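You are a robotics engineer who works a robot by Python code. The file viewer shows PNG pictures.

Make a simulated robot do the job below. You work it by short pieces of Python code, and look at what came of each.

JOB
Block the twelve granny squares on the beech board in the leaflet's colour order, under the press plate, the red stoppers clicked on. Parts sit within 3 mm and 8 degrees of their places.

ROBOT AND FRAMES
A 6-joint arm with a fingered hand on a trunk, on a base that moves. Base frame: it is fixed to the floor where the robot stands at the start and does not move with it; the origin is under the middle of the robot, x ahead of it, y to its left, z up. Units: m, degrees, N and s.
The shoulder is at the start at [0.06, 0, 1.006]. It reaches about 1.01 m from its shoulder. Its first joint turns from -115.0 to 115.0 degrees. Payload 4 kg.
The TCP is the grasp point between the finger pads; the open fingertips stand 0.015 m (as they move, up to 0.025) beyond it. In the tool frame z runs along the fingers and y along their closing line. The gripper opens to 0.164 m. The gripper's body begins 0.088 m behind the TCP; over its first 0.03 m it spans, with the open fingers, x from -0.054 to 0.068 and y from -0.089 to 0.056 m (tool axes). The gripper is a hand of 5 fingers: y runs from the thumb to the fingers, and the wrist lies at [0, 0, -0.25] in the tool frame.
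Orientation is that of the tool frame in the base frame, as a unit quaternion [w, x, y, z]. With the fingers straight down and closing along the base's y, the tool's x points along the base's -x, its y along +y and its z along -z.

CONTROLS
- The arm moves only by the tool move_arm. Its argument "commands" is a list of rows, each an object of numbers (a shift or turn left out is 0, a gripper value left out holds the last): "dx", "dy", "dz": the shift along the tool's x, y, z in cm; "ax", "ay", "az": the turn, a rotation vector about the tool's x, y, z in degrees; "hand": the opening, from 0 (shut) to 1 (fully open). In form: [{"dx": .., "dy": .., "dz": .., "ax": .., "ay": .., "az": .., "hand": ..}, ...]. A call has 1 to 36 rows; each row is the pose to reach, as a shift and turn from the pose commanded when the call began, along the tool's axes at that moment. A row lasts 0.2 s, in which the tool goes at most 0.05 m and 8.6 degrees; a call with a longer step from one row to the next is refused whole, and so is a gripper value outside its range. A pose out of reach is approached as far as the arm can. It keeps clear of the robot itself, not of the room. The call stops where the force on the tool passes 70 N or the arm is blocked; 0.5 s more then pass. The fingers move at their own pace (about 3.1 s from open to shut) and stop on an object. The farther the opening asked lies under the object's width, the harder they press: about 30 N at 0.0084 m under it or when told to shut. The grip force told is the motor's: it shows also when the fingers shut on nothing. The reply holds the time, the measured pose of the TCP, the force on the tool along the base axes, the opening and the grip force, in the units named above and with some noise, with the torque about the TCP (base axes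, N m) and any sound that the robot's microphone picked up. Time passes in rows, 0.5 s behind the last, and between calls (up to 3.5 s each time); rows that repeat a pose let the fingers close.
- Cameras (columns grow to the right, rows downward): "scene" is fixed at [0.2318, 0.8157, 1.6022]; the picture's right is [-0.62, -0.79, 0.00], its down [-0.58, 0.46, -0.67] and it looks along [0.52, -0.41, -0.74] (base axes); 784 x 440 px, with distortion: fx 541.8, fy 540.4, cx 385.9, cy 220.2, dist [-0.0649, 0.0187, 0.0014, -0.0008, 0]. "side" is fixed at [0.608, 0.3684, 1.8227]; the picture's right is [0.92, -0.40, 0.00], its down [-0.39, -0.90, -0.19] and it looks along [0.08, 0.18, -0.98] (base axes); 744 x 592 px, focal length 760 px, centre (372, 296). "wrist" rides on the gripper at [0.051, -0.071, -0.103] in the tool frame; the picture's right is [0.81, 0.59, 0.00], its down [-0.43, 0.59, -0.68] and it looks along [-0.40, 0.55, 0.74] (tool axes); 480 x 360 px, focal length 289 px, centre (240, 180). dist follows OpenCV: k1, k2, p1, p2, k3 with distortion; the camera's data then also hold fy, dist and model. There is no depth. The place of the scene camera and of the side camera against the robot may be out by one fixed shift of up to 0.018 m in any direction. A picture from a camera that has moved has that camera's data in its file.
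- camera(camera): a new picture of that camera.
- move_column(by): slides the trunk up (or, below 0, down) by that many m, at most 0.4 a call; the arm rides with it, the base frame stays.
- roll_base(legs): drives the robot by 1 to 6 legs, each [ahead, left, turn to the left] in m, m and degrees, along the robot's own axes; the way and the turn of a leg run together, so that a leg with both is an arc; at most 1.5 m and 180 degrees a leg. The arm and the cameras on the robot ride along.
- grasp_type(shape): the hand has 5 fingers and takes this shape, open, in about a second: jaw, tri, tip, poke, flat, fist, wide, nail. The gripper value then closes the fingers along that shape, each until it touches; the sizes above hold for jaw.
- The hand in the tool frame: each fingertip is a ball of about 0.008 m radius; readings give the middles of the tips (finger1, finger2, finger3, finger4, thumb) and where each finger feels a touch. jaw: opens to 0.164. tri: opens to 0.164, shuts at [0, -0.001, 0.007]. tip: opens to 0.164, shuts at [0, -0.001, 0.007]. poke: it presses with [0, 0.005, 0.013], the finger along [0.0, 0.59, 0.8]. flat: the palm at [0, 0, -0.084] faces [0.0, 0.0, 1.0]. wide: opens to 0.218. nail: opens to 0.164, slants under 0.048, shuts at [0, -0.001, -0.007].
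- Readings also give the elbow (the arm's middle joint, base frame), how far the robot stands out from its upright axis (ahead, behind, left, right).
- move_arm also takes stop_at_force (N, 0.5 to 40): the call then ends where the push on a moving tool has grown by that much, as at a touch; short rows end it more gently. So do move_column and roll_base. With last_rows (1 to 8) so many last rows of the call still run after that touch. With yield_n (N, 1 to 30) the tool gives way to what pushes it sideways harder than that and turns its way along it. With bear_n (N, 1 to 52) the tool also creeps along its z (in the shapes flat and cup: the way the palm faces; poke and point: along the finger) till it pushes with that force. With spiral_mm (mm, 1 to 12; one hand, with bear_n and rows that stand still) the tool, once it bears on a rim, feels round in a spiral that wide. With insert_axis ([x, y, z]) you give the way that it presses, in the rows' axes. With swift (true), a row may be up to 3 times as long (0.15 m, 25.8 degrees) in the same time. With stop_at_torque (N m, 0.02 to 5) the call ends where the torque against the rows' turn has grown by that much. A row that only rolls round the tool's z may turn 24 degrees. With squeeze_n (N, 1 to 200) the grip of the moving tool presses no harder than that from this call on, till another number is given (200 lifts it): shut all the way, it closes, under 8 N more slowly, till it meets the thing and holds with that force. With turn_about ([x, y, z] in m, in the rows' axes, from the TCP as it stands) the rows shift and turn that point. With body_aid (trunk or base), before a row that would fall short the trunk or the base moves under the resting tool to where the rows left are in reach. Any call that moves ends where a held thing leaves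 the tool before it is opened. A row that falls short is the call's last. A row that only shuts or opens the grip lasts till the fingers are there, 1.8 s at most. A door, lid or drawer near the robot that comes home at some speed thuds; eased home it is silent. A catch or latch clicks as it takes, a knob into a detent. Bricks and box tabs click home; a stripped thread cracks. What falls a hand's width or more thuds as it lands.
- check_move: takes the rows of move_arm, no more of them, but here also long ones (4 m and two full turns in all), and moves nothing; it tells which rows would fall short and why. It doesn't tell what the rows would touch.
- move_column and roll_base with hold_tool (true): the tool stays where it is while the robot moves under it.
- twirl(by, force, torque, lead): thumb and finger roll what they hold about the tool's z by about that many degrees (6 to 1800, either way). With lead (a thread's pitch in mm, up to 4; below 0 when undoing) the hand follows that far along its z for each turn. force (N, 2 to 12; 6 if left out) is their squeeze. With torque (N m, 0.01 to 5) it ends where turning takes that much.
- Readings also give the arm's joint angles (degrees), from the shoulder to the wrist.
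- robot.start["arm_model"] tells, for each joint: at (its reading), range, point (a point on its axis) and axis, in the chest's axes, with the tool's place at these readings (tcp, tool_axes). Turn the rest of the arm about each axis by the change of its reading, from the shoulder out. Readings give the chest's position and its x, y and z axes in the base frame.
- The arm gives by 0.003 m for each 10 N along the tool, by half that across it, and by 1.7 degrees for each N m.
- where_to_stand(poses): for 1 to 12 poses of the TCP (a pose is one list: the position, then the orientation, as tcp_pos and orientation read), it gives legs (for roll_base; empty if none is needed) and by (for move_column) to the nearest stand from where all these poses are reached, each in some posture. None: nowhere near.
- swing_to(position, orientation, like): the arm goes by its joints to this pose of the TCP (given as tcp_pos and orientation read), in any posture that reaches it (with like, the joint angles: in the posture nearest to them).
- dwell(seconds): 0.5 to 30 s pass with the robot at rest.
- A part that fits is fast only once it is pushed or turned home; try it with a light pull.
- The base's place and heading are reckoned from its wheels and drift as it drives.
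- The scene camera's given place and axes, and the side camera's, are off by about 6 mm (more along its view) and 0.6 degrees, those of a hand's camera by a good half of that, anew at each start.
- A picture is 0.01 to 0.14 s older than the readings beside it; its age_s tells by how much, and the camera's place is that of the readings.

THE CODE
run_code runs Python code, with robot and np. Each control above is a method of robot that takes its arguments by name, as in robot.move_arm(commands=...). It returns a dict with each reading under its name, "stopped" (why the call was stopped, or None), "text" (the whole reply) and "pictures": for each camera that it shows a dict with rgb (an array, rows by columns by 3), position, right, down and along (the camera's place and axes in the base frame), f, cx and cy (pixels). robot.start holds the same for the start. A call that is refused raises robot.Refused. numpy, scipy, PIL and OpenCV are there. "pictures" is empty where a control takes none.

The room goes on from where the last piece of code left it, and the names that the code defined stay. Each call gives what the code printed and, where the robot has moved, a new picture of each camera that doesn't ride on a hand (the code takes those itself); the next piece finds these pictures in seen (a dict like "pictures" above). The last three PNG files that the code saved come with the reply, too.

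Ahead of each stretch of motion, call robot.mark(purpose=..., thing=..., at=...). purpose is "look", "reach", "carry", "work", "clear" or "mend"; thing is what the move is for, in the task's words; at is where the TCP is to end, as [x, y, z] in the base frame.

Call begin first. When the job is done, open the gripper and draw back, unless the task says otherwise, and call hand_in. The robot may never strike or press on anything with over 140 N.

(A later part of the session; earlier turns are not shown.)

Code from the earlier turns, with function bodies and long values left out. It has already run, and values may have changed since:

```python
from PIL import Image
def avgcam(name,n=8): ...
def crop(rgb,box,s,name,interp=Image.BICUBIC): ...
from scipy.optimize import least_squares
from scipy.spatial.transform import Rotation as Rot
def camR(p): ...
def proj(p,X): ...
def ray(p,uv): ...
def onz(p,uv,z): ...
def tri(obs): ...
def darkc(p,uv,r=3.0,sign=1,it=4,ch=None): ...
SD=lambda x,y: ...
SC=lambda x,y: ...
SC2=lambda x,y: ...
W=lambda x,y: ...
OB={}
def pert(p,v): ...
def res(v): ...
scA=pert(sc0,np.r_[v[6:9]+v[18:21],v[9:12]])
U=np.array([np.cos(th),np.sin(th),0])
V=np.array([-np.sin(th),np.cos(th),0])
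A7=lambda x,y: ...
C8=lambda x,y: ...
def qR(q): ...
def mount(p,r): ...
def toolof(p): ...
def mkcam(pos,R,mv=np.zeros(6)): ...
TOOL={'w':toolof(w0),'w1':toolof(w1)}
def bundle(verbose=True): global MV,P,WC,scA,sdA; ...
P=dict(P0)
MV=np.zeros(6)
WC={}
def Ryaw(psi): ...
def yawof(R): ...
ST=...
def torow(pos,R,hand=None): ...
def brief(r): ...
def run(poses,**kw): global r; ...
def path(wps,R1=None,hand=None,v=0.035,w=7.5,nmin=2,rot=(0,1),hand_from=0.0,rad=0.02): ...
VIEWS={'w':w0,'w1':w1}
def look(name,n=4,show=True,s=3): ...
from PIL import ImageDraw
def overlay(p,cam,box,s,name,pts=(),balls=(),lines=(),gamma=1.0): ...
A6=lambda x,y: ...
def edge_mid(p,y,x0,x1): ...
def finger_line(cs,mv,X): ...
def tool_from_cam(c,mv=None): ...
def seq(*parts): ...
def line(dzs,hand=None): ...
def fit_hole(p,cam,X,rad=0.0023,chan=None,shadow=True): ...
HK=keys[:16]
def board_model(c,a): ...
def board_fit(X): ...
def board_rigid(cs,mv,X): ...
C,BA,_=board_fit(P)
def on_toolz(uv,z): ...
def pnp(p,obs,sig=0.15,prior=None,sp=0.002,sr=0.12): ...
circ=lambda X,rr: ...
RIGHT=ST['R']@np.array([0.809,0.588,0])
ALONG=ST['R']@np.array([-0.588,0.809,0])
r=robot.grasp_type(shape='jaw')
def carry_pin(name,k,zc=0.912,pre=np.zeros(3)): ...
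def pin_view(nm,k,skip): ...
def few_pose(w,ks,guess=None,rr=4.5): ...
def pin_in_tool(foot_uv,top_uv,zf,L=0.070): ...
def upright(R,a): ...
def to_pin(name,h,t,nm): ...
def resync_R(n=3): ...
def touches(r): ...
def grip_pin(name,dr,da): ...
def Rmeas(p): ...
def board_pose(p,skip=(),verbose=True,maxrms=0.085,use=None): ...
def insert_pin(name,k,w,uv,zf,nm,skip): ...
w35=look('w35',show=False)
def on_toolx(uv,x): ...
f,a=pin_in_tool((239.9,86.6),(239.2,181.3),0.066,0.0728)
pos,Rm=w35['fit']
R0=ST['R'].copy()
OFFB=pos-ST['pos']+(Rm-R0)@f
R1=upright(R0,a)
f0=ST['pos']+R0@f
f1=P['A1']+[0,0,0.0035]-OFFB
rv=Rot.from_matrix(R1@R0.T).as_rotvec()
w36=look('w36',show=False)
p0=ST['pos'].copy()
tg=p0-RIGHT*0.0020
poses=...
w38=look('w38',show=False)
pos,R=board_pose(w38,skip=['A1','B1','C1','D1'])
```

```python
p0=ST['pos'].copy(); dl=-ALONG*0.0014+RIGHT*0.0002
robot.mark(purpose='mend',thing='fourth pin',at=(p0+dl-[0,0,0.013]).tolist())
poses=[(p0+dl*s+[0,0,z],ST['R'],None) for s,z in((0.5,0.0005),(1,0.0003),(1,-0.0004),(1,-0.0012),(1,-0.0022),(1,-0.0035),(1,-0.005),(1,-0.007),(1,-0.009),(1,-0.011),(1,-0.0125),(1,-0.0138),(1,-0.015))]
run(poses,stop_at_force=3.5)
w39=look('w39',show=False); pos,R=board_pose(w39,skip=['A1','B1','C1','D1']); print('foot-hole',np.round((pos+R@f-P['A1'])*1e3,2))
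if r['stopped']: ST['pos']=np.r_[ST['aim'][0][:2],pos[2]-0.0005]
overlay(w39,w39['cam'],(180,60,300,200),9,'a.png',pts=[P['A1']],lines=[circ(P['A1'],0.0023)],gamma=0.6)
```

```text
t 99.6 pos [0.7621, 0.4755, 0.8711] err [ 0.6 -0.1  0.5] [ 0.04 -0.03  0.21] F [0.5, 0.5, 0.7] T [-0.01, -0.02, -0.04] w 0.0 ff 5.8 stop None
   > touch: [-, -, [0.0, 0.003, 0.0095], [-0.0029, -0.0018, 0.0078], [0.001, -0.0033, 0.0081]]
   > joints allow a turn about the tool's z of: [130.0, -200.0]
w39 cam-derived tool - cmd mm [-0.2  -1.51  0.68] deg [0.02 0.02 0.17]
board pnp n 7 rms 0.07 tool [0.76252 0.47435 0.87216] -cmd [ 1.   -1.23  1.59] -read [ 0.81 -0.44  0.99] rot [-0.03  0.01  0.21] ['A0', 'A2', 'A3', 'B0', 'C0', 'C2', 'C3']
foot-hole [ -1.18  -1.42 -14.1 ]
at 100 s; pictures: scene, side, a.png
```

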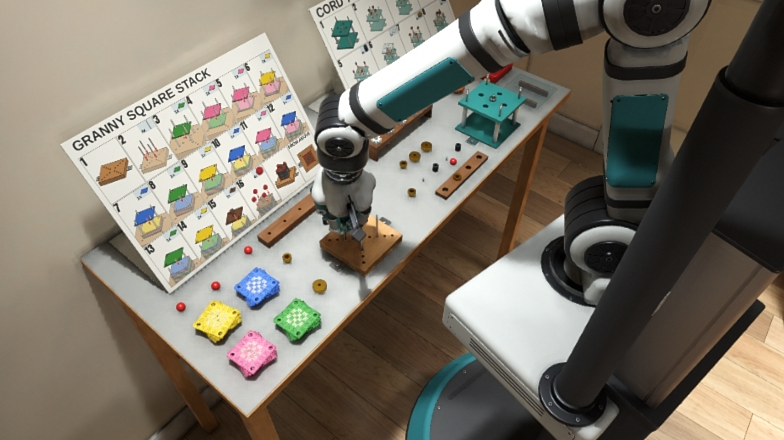

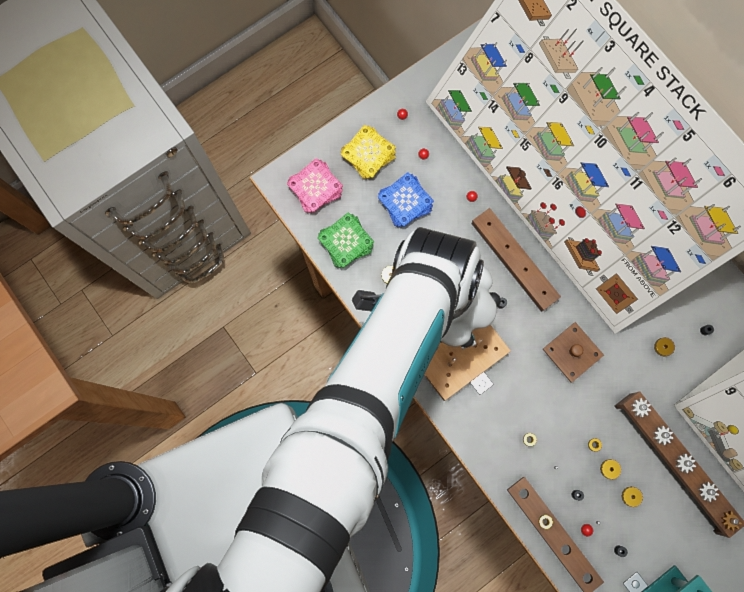

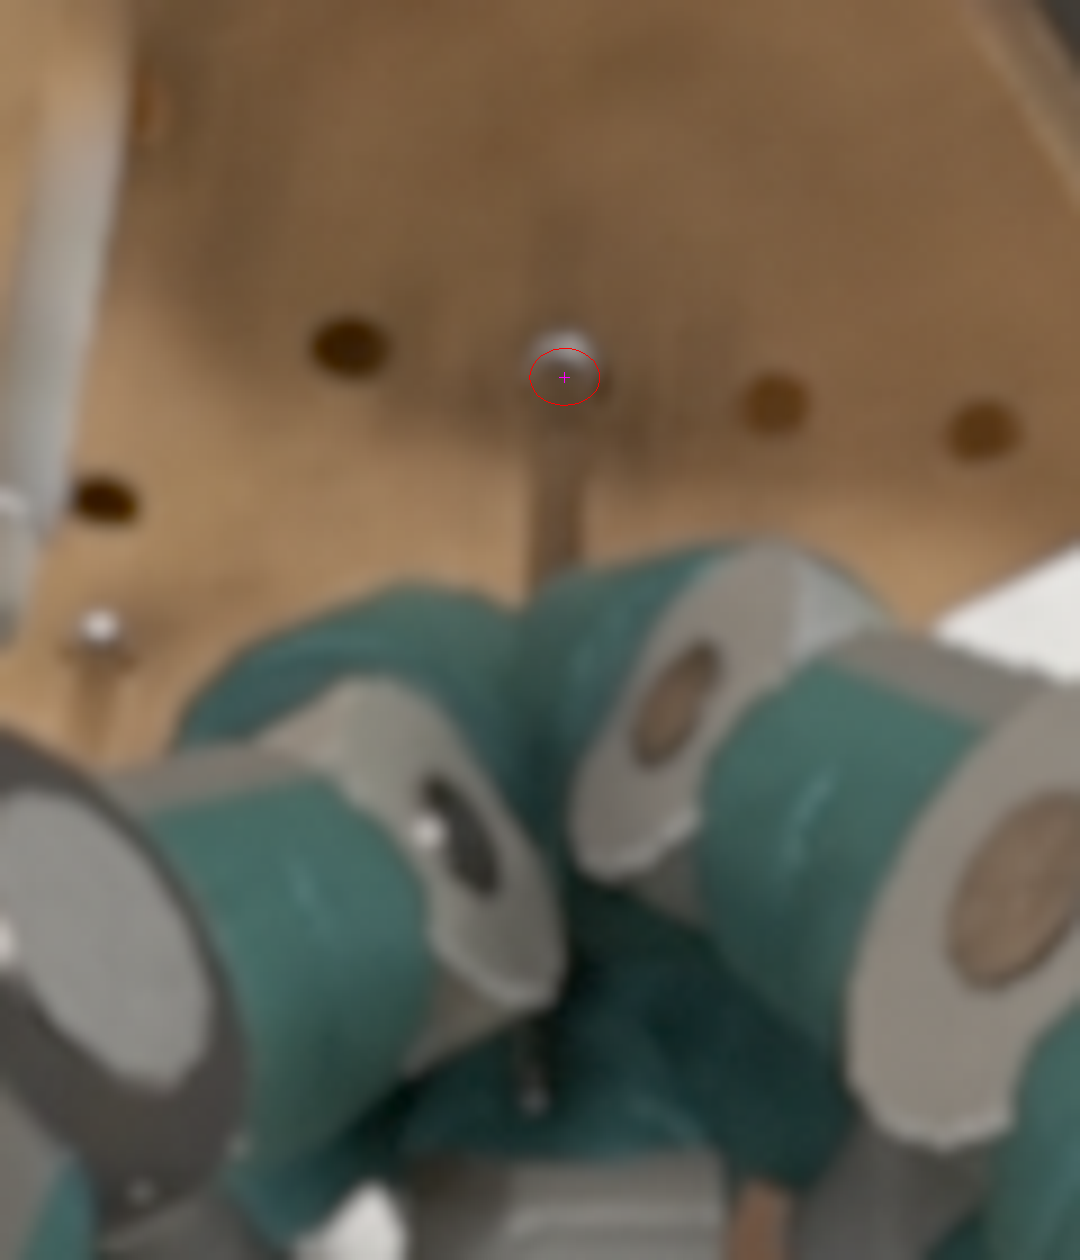

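```python
PILE={}
for n,cn in zip('gpyb',('green','pink','yellow','blue')):
    X=np.array([P[n+q] for q in 'ABCD']); c=X.mean(0)
    a=np.degrees(np.angle(np.mean(np.exp(4j*np.arctan2(*(X-c)[:,1::-1].T))))/4)-45
    PILE[cn]=dict(c=c,a=a%90); print(cn,np.round(c,4),round(a%90,1),np.round([(c-C)@U,(c-C)@V],3))
p0=ST['pos'].copy()
robot.mark(purpose='clear',thing='fourth pin',at=(p0+[0,0,0.03]).tolist())
run([(p0,ST['R'],0.085),(p0+[0,0,0.004],ST['R'],0.085),(p0+[0,0,0.012],ST['R'],0.1),(p0+[0,0,0.024],ST['R'],0.12),(p0+[0,0,0.036],ST['R'],0.2)])
tg=np.r_[PILE['green']['c'][:2],0.875]
robot.mark(purpose='reach',thing='green square',at=tg.tolist())
run(path([np.r_[p0[:2],0.922],np.r_[tg[:2],0.915],tg],Ryaw(15),hand=0.6,rad=0.03,rot=(0.05,0.7)))
r=robot.grasp_type(shape='tip'); ST['hand']=1.0; brief(r); print(r['fingertips'])
w40=look('w40',show=True)
sc=avgcam('scene'); overlay(sc,scA,(330,190,400,260),14,'b.png',pts=[P[k]+[0,0,0.06] for k in('A1','B1','C1','D1')])
```

```text
green [0.6741 0.6363 0.8238] 16.2 [-0.033  0.198]
pink [0.666  0.7256 0.8242] 18.6 [-0.021  0.287]
yellow [0.7535 0.742  0.8236] 29.1 [0.068 0.284]
blue [0.7727 0.6566 0.8237] 16.0 [0.068 0.196]
t 102.3 pos [0.7626, 0.4755, 0.9058] err [ 1.1 -0.1 -0.8] [ 0.04 -0.03  0.21] F [0.0, 0.4, 0.0] T [0.01, 0.0, 0.0] w 0.0322 ff 0.1 stop None
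   > joints allow a turn about the tool's z of: [130.0, -200.0]
t 104.5 pos [0.6757, 0.6338, 0.8758] err [ 1.6 -2.5  0.8] [ 0.02 -0.16  0.11] F [-0.5, 0.3, 0.2] T [-0.03, 0.0, 0.01] w 0.0979 ff 0.1 stop None
   > joints allow a turn about the tool's z of: [130.0, -210.0]
t 105.4 pos [0.6754, 0.6341, 0.8759] err [ 1.3 -2.2  0.9] [ 0.11 -0.23  0.11] F [0.5, 0.1, -0.4] T [0.0, 0.03, 0.05] w 0.159 ff 0.0 stop None
[[0.1037, -0.0345, -0.0039], [0.0524, 0.0726, 0.0067], [-0.0523, 0.0718, 0.0064], [-0.107, -0.0343, -0.006], [0.0002, -0.0887, 0.0062]]
w40 cam-derived tool - cmd mm [ 0.07 -3.31  1.5 ] deg [-0.02 -0.21  0.06]
at 105 s; pictures: scene, side, a.png, b.png
```

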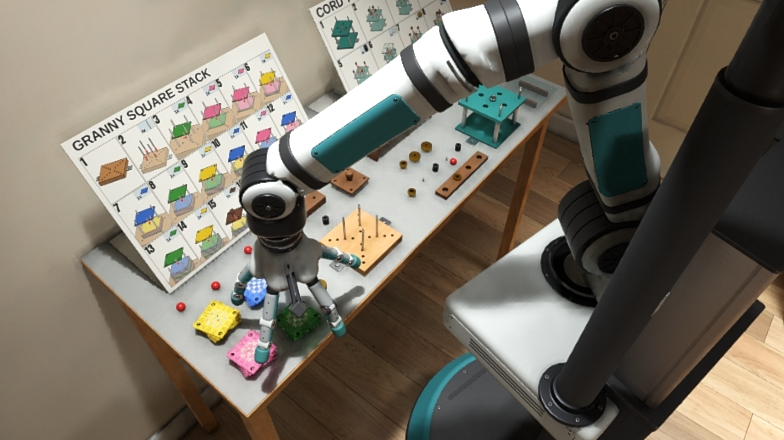

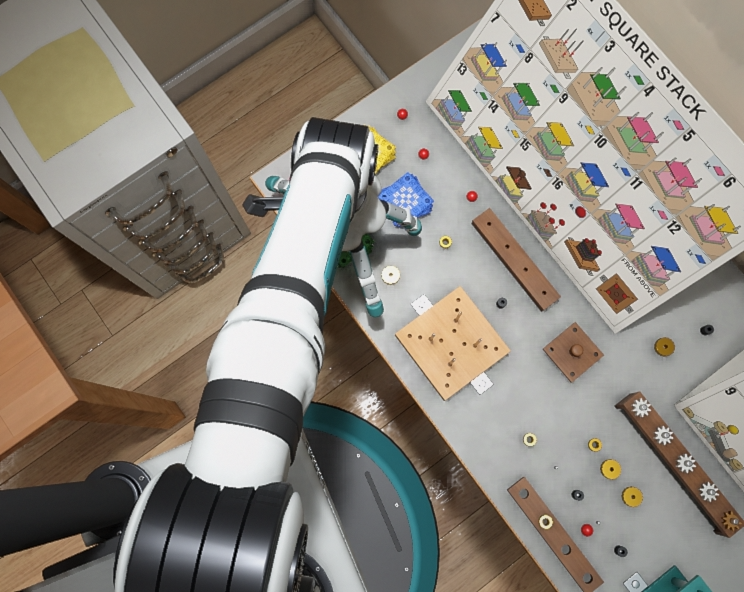

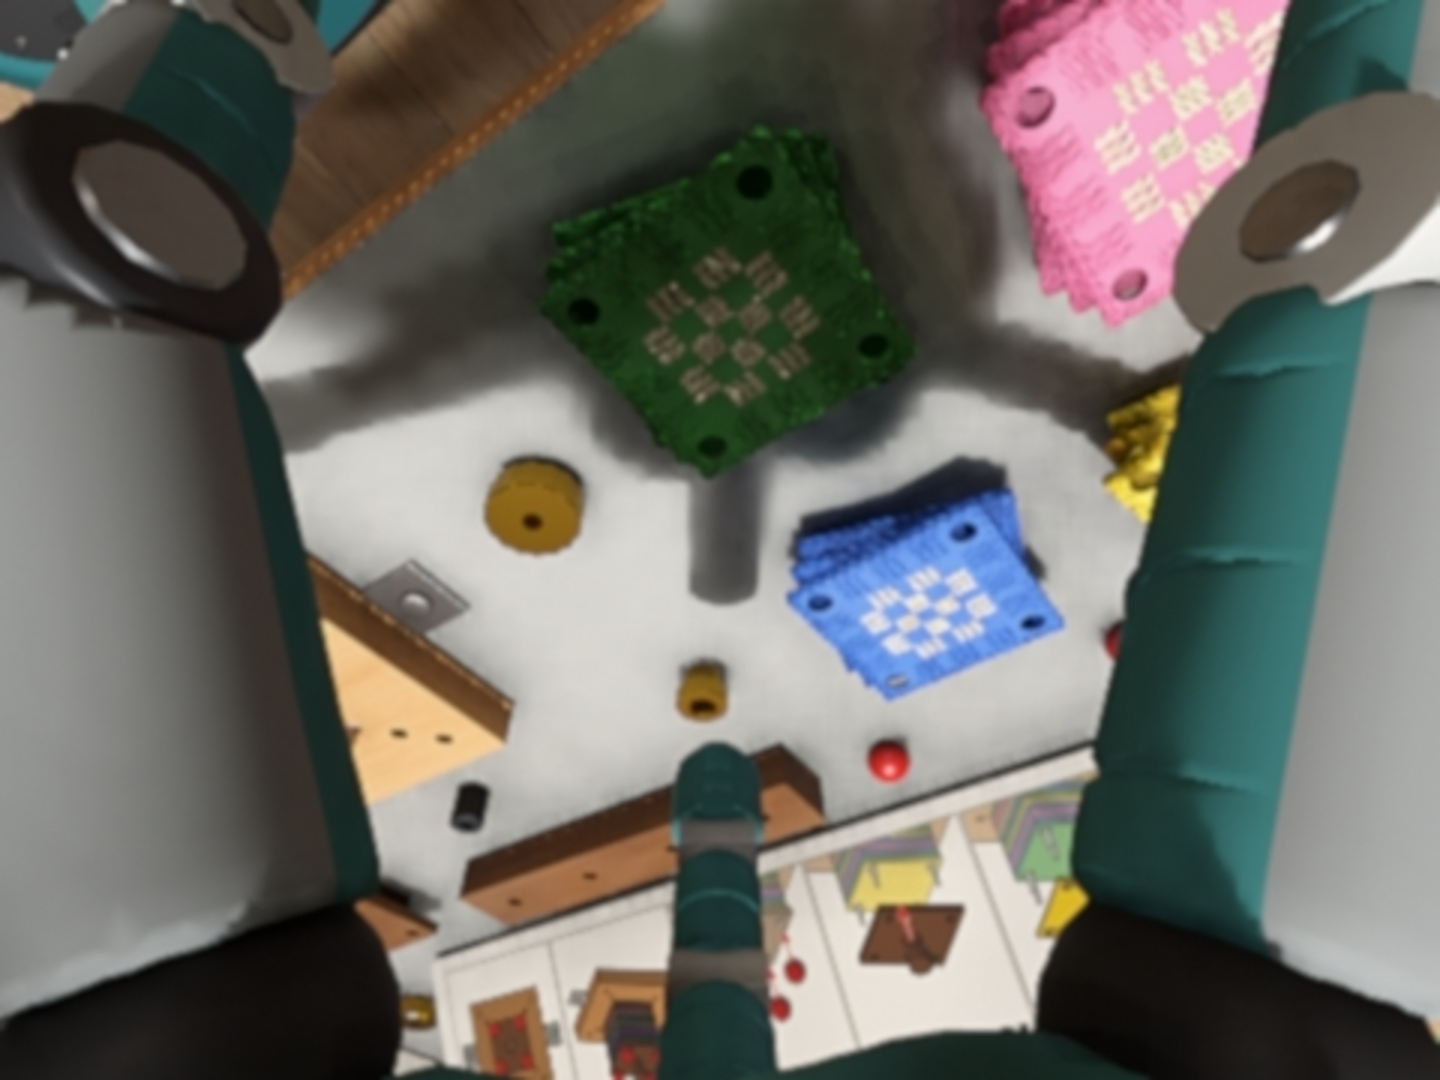

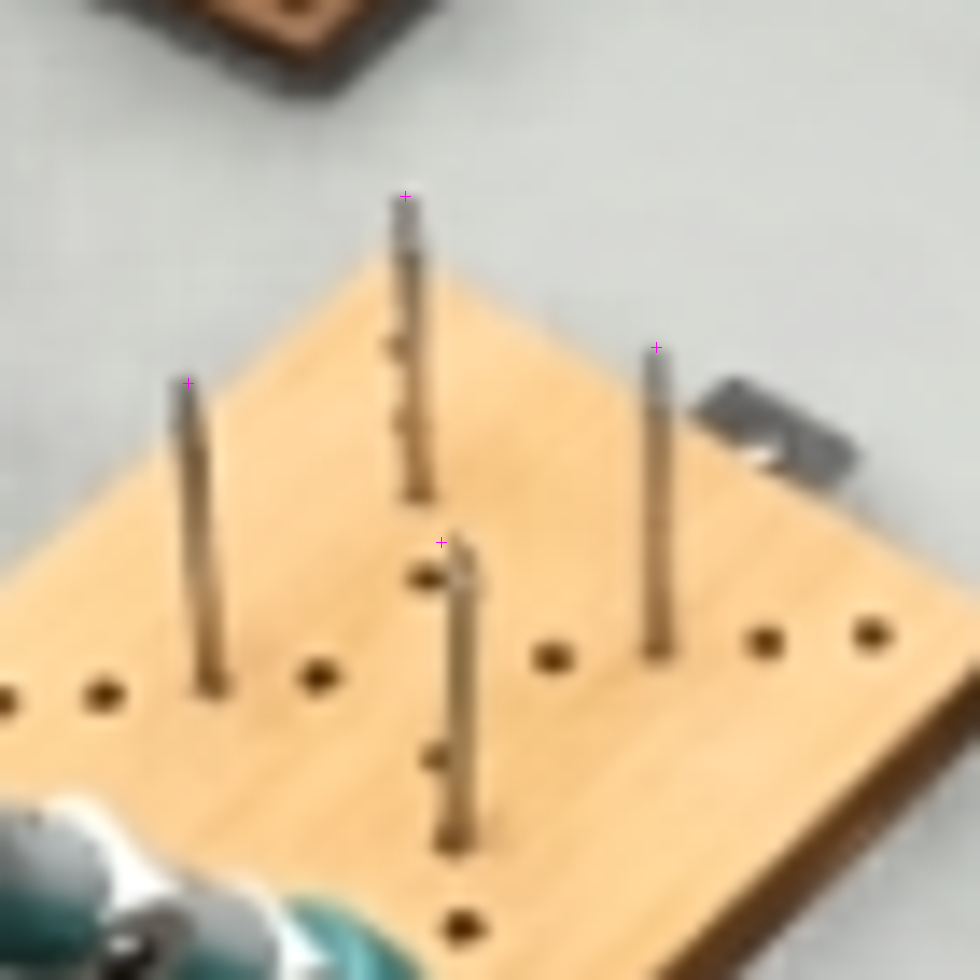

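```python
w40=VIEWS['w40']; w40b=avgcam('wrist',12); w40['rgb']=w40b['rgb']
c=mkcam(*w40['tool'],MV)
overlay(w40,c,(170,30,320,170),9,'a.png',pts=[P['g'+q] for q in 'ABCD'],gamma=0.5)
overlay(w40,c,(250,140,370,270),10,'b.png',pts=[P['b'+q] for q in 'ABCD']+[P['ball3']],gamma=0.8)
overlay(w40,c,(310,0,430,120),10,'c.png',pts=[P['p'+q] for q in 'ABCD'],gamma=1.3)
```

```text
at 105 s; pictures: a.png, b.png, c.png
```

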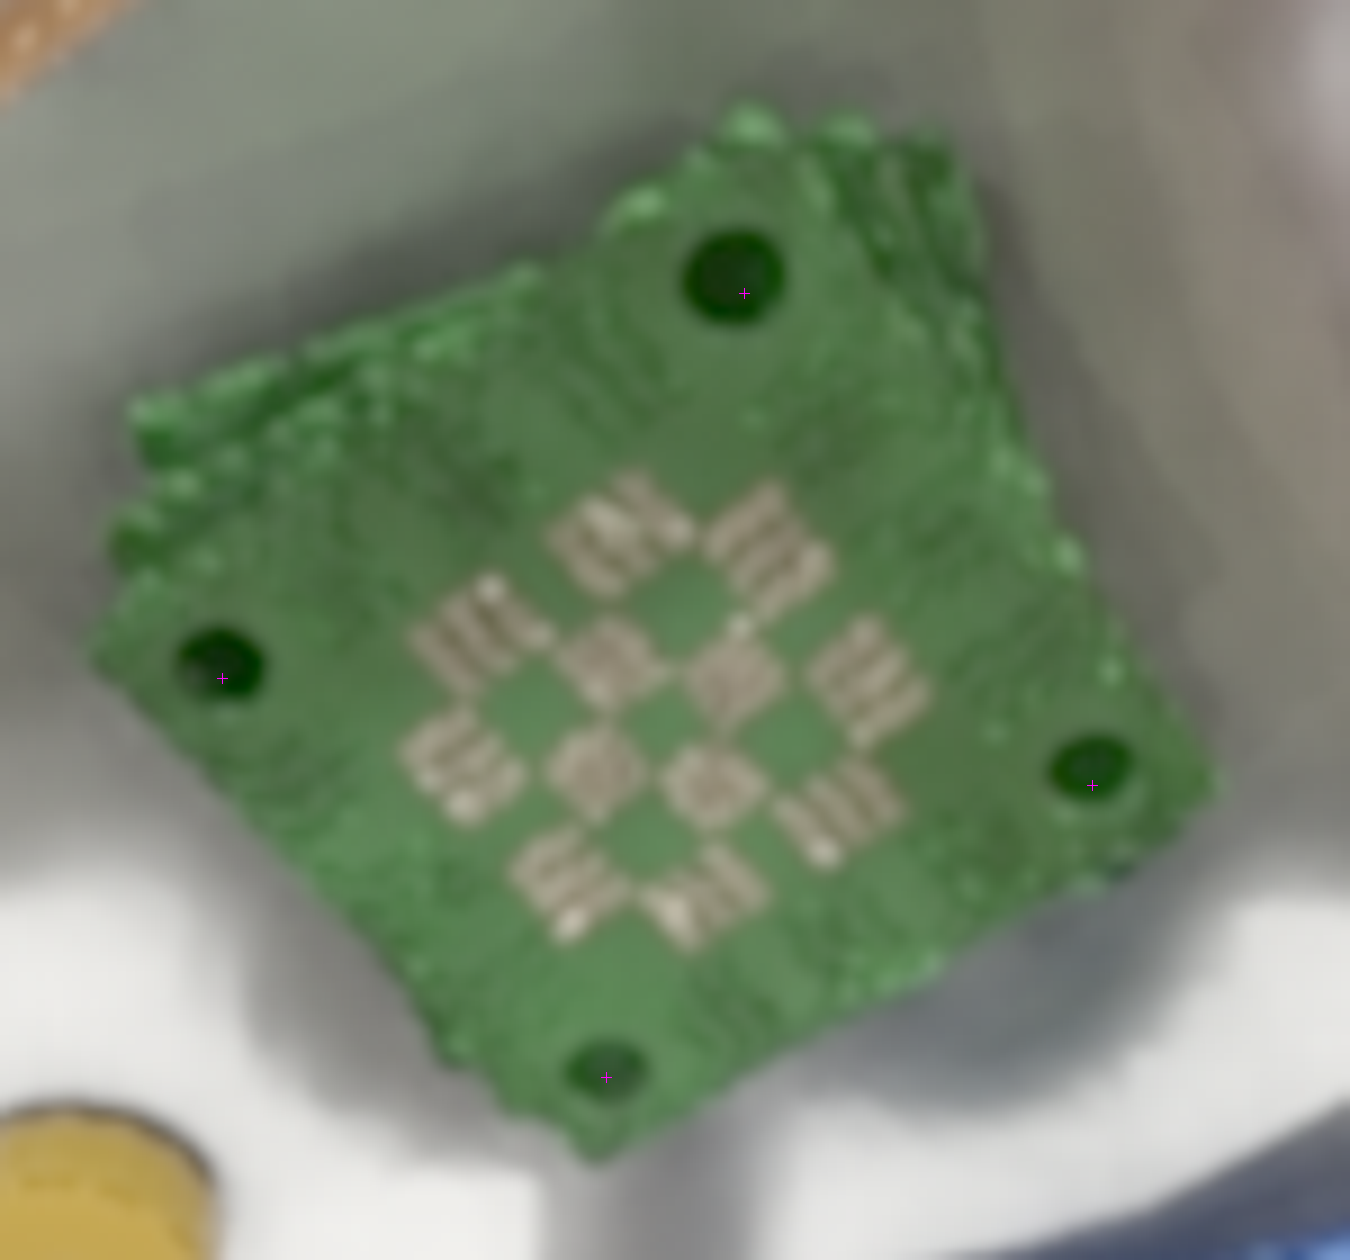

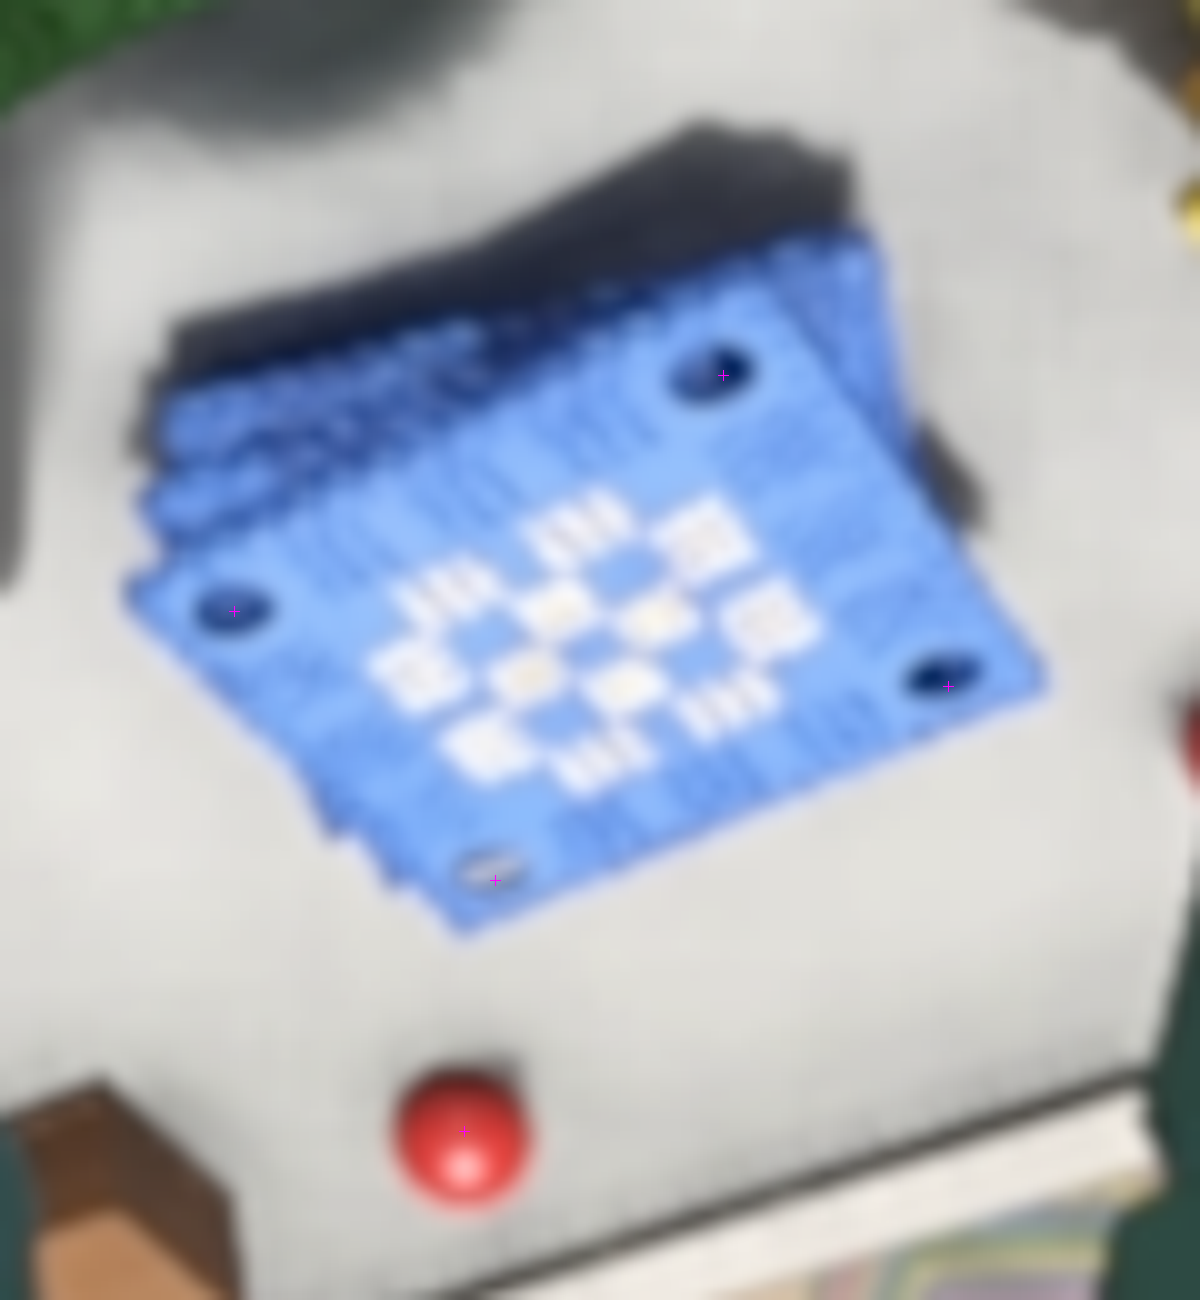

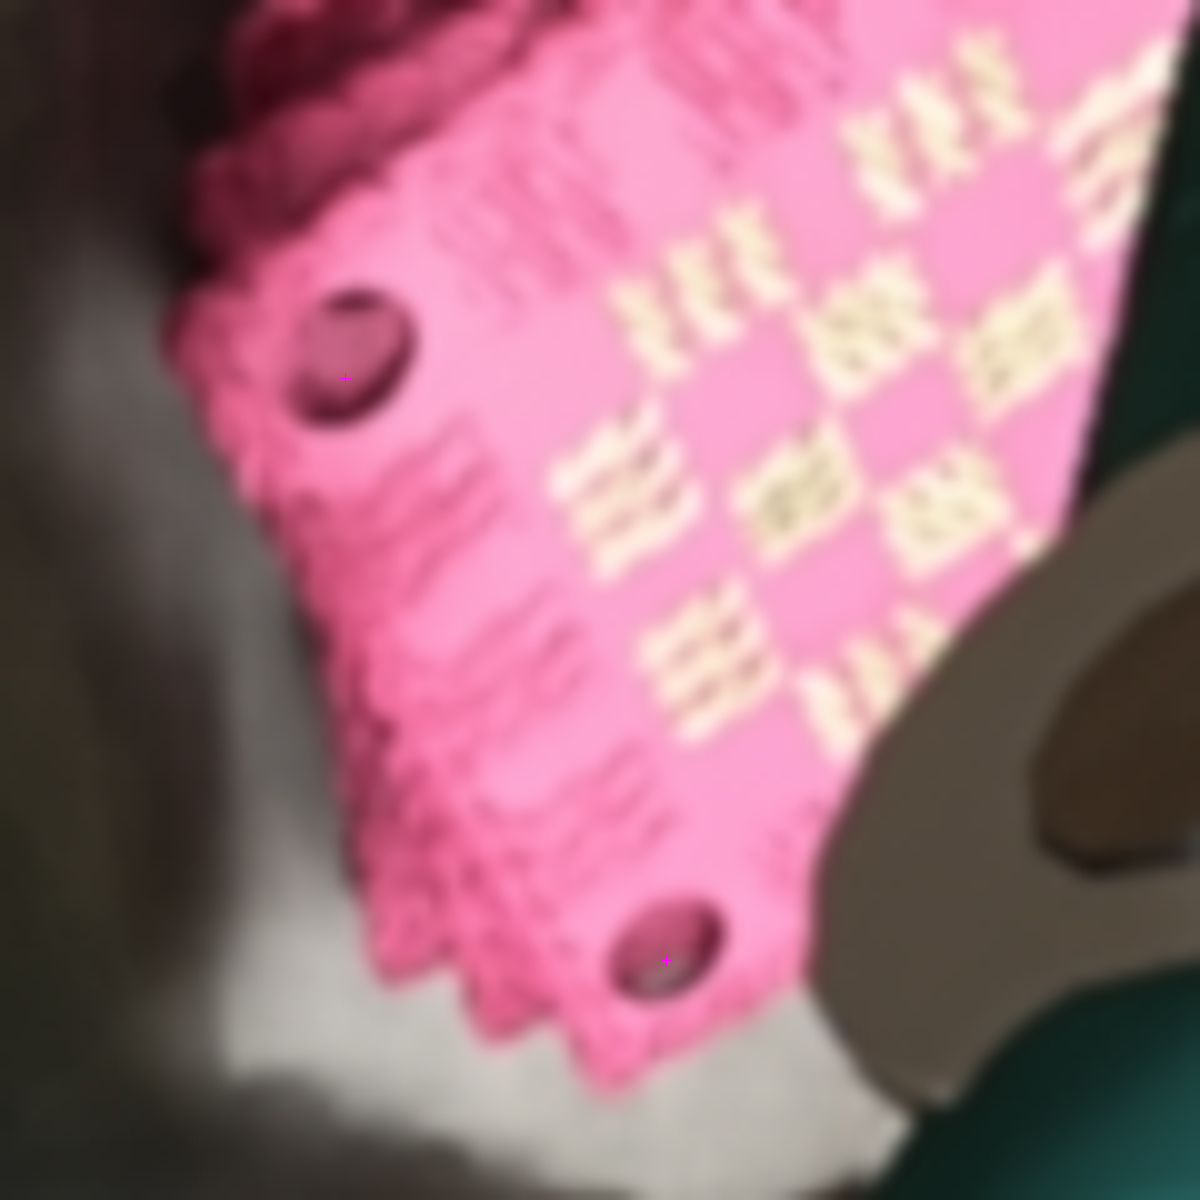

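```python
A9=lambda x,y:np.array([170+x/9,30+y/9]); B10=lambda x,y:np.array([250+x/10,140+y/10]); C10=lambda x,y:np.array([310+x/10,y/10])
TOOL['w40']=((w40['tool'][0]+np.array(w40['r']['tcp_pos']))/2,Rmeas(w40))
for k,u in dict(gD=A9(733,276),gA=A9(1091,767),gB=A9(607,1069),gC=A9(220,665),bD=B10(711,374),bA=B10(943,675),bB=B10(492,871),bC=B10(233,611),ball3=B10(463,1138),pC=C10(351,360),pB=C10(667,948),
   gearw=W(532,521),tab1=W(415,601),cornA=W(507,741),h4=W(515,902),h3=W(589,876)).items():
    e=proj(mkcam(*TOOL['w40'],MV),P[k])[0]-u; print(k,np.round(e,1),end='; '); OB[k]['w40']=u
OB['tab1'].pop('w'); 
OB['A3']['w40']=darkc(w40,W(444,739),2.5); OB['A2']['w40']=darkc(w40,W(399,734),2.5)
Pold=dict(P); MVold=MV.copy()
bundle(); C2,BA2,_=board_fit(P); print(C2,C,np.degrees(BA2))
for n,cn in zip('gpyb',('green','pink','yellow','blue')):
    X=np.array([P[n+q] for q in 'ABCD']); c=X.mean(0)
    a=np.degrees(np.angle(np.mean(np.exp(4j*np.arctan2(*(X-c)[:,1::-1].T))))/4)-45
    print(cn,np.round(c,4),round(a%90,1),np.round(np.linalg.norm(X-c,axis=1)*2**.5*1e3,1),np.round(X[:,2],4))
for k in('ball1','ball2','ball3','ball4','tabcorner','plA','plB','plC','plD','knob','tab1','peg1','peg2'): print(k,np.round(P[k],4))
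```

```text
gD [-0.2  1.5]; gA [-1.   1.8]; gB [-1.2  0.8]; gC [-1.1  1.3]; bD [0.3 0. ]; bA [-0.3  1.1]; bB [-0.5  1. ]; bC [-0.8  0.1]; ball3 [-0.6 -0.6]; pC [-1.8  1.3]; pB [-1.1  0.9]; gearw [-0.4  0.1]; tab1 [-0.7  0.3]; cornA [-0.3  0.3]; h4 [-0.2 -1. ]; h3 [ 0.2 -0.2]; cost 52.6 n 539 mount mm [ 1.   -1.48 -0.22] +- [0.46 0.62 1.96] deg [-0.15 -0.06 -0.03] odo [-0.0066 -0.0069  0.0002]
view err {'w': [-0.04, -0.04, -0.02, -0.01, 0.03, 0.01], 'w1': [0.49, 0.05, 0.03, 0.02, -0.06, -0.04], 'w2': [-0.08, -0.26, -0.08, -0.02, -0.06, 0.04], 'w3': [0.06, 0.75, 0.03, -0.01, -0.0, 0.01], 'w5': [-0.5, -0.1, 0.21, -0.01, 0.0, 0.01], 'w40': [0.1, -0.26, -0.16, 0.06, 0.04, -0.04]}
sd rms 0.23 []
sc rms 0.21 []
w rms 0.11 []
w1 rms 0.25 []
w2 rms 0.42 []
w3 rms 0.24 []
w5 rms 0.13 []
w40 rms 0.16 []
[0.74923993 0.45026702 0.8194126 ] [0.74915863 0.4501875  0.81935682] 12.856644987655663
green [0.6741 0.6367 0.8229] 16.4 [41.9 42.2 42.  42.1] [0.823  0.8225 0.8228 0.8233]
pink [0.6661 0.726  0.8237] 18.5 [41.8 42.1 42.2 42.3] [0.8239 0.8231 0.8241 0.8237]
yellow [0.7537 0.7424 0.823 ] 29.1 [41.8 42.  42.  42. ] [0.8232 0.823  0.823  0.8227]
blue [0.7729 0.6567 0.823 ] 16.3 [42.  42.1 42.2 42.1] [0.8231 0.8232 0.8229 0.8229]
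ball1 [0.8225 0.7787 0.8084]
ball2 [0.8257 0.7115 0.8081]
ball3 [0.8615 0.6271 0.8087]
ball4 [0.8068 0.1617 0.8089]
tabcorner [0.5884 0.7816 0.7979]
plA [0.9056 0.4004 0.8171]
plB [0.9165 0.3598 0.8179]
plC [0.8766 0.3488 0.8168]
plD [0.8654 0.3893 0.8166]
knob [0.8915 0.3746 0.833 ]
tab1 [0.7344 0.5149 0.8042]
peg1 [0.8052 0.2482 0.8079]
peg2 [0.824  0.164  0.8071]
at 105 s; pictures: none, as the robot has not moved
```

```python
C,BA=C2,BA2
for k,x in zip(HK,board_model(C,BA)): P[k]=x
c0=mkcam(np.zeros(3),np.eye(3),MV)
for n,cn in zip('gpyb',('green','pink','yellow','blue')):
    X=np.array([P[n+q] for q in 'ABCD']); c=X.mean(0)
    a=np.degrees(np.angle(np.mean(np.exp(4j*np.arctan2(*(X-c)[:,1::-1].T))))/4)-45
    PILE[cn]=dict(c=c,a=a%90)
cam=WC['w40']
data={'green':[(0,A9(88,655)),(0,A9(1222,785)),(0,A9(597,1163)),(1,A9(110,545)),(1,A9(512,1112)),(2,A9(132,408)),(2,A9(447,1062)),(2,A9(945,138))],
'blue':[(0,B10(123,592)),(0,B10(1050,688)),(0,B10(463,938)),(1,B10(141,497)),(1,B10(392,890)),(2,B10(158,405)),(2,B10(872,233)),(2,B10(332,836))],
'pink':[(0,C10(163,345)),(0,C10(612,1095)),(1,C10(195,185)),(1,C10(492,1046)),(2,C10(233,30)),(2,C10(392,986))]}
def sq_pts(c,a,h): return np.array([c+h*2**.5*np.array([np.cos(np.radians(a+45+90*i)),np.sin(np.radians(a+45+90*i)),0]) for i in range(4)])
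def f(v):
    S,t,z0=v[:3]; out=[]
    for j,cn in enumerate(data):
        for lay,uv in data[cn]:
            a=PILE[cn]['a']+(0 if lay==0 else v[3+2*j+lay-1]); pr=proj(cam,sq_pts(PILE[cn]['c']-[0,0,(z0+lay*t)*1e-3],a,S/2e3)); e=pr-uv
            out+=list(e[np.argmin((e**2).sum(1))])
    return np.array(out)
for sg in(1,-1):
    s=least_squares(f,[54,4,1]+[sg*9,sg*18]*3); print(np.round(s.x,2),np.sqrt((s.fun**2).mean()))
for k in('gA','gB','gC','gD'): print(fit_hole(w40,cam,P[k],rad=0.003))
```

```text
[ 54.96   4.6   -0.08  -8.63 -18.61  -9.82 -17.75  -8.52 -17.24] 0.6270701715109557
[ 54.96   4.6   -0.08  -8.63 -18.61  -9.82 -17.75  -8.52 -17.24] 0.6270701715111904
(array([291.15360488, 115.22075237]), np.float64(0.7717744136579953), np.float64(0.1284211783267453), np.float64(2.813312200587764))
(array([237.47307232, 148.96906876]), np.float64(0.630915262506029), np.float64(0.08760748978787371), np.float64(3.0621463217673104))
(array([194.77244655, 103.80999081]), np.float64(0.8848649028899044), np.float64(0.07790041870464066), np.float64(2.9728067188031098))
(array([251.56561724,  60.86069529]), np.float64(0.8604319283203286), np.float64(0.0694727698067438), np.float64(3.1294031125558184))
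at 105 s; pictures: none, as the robot has not moved
```

```python
OFFP=np.array([0.0007,-0.0022,0.0008])
tg=np.r_[PILE['green']['c'][:2],0.848]-OFFP
robot.mark(purpose='reach',thing='green square',at=tg.tolist())
run(path([tg],Ryaw(PILE['green']['a']),hand=0.42,nmin=8))
print(r['fingertips'])
w41=look('w41',show=True)
```

```text
t 107.5 pos [0.6714, 0.639, 0.8486] err [-2.   0.1  1.4] [0.55 0.16 0.23] F [-0.2, 1.0, 0.7] T [0.01, -0.01, -0.01] w 0.0734 ff 0.2 stop None
   > joints allow a turn about the tool's z of: [130.0, -210.0]
[[0.1107, -0.0363, -0.0089], [0.0253, 0.0345, 0.0058], [-0.0238, 0.0339, 0.006], [-0.1134, -0.0366, -0.0108], [0.0005, -0.046, 0.006]]
w41 cam-derived tool - cmd mm [ 0.01 -0.71  1.13] deg [0.36 0.05 0.14]
at 107 s; pictures: scene, side, a.png
```

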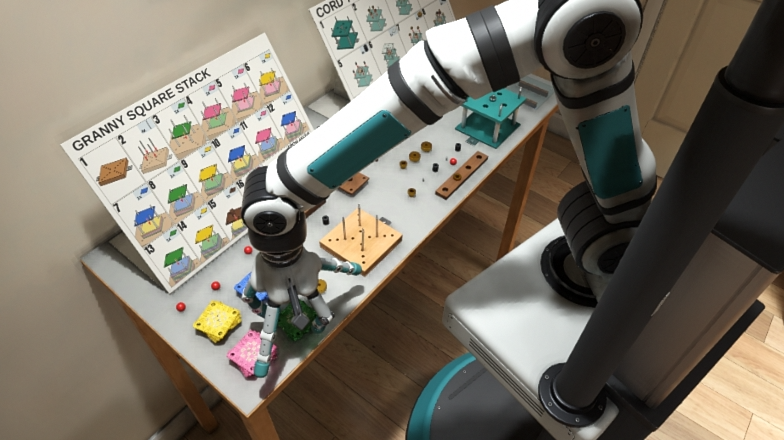

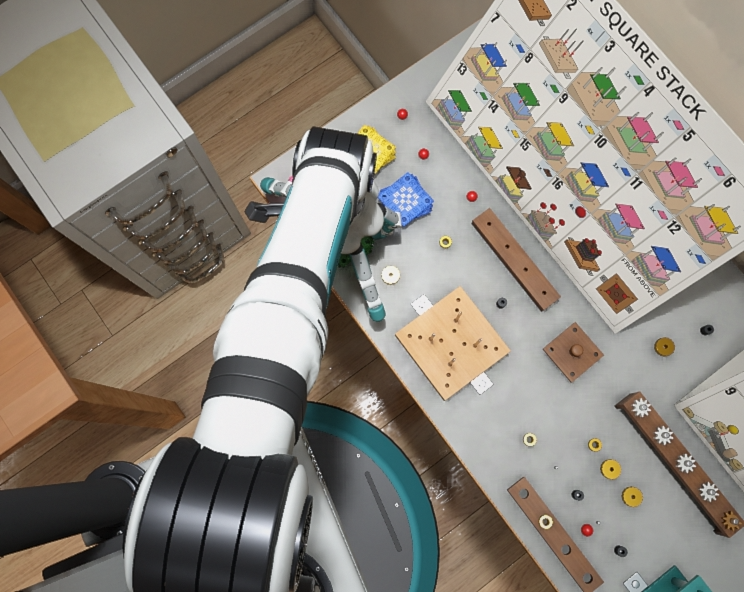

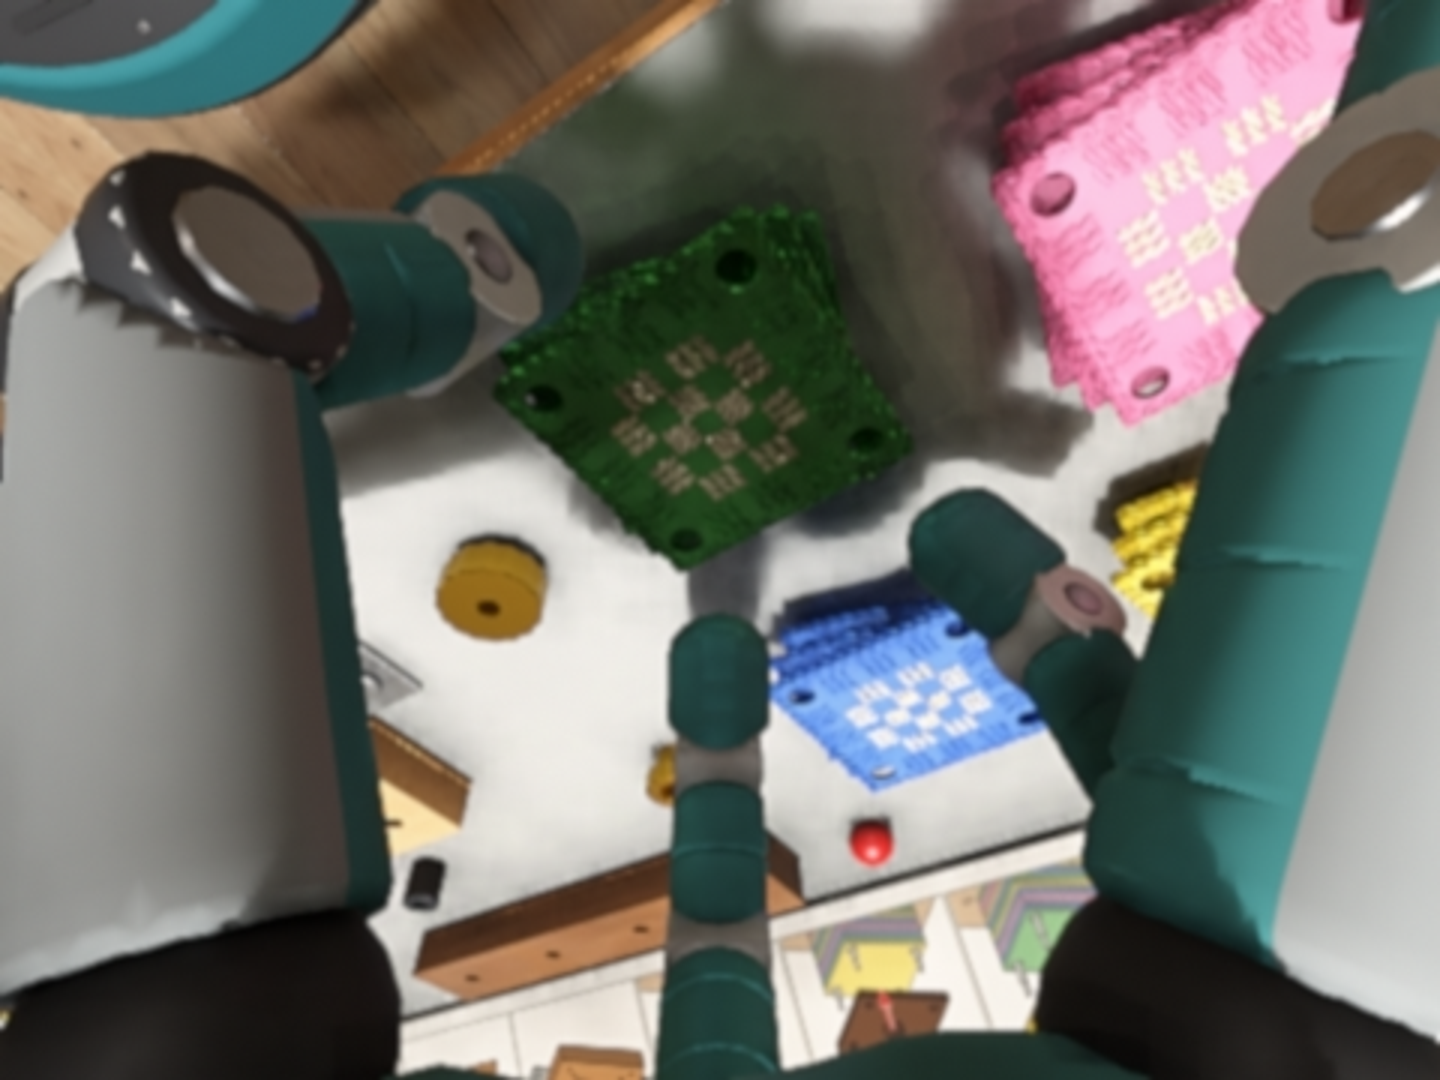

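```python
from scipy.ndimage import map_coordinates, gaussian_filter
def sqR(a): 
    a=np.radians(a); return np.array([[np.cos(a),-np.sin(a),0],[np.sin(a),np.cos(a),0],[0,0,1]])
def rect(p,cam,c,R,h=0.032,n=257):
    g=np.linspace(-h,h,n); X,Y=np.meshgrid(g,-g); W3=c+np.c_[X.ravel(),Y.ravel(),np.zeros(n*n)]@R.T
    uv=proj(cam,W3)-0.5
    return np.stack([map_coordinates(p['rgb'][...,k],[uv[:,1],uv[:,0]],order=3,mode='nearest').reshape(n,n) for k in range(3)],-1)
ims=[]
for cn in('green','blue','pink'):
    im=rect(w40,WC['w40'],PILE[cn]['c'],sqR(PILE[cn]['a'])); im=255*(np.clip(im,0,None)/np.percentile(im,99.5))**0.8; ims.append(np.clip(im,0,255))
im=Image.fromarray(np.hstack(ims).astype(np.uint8)).resize((257*6,514),Image.BICUBIC); d=ImageDraw.Draw(im)
for k in range(3):
    for x in(-27.5,-21,0,21,27.5):
        q=257+x*8; d.line([k*514+q,0,k*514+q,514],fill=(255,0,0)); d.line([k*514,q,k*514+514,q],fill=(255,0,0))
im.save('a.png')
crop(ims[0],(0,0,257,257),4,'b.png')
```

```text
at 107 s; pictures: a.png, b.png
```

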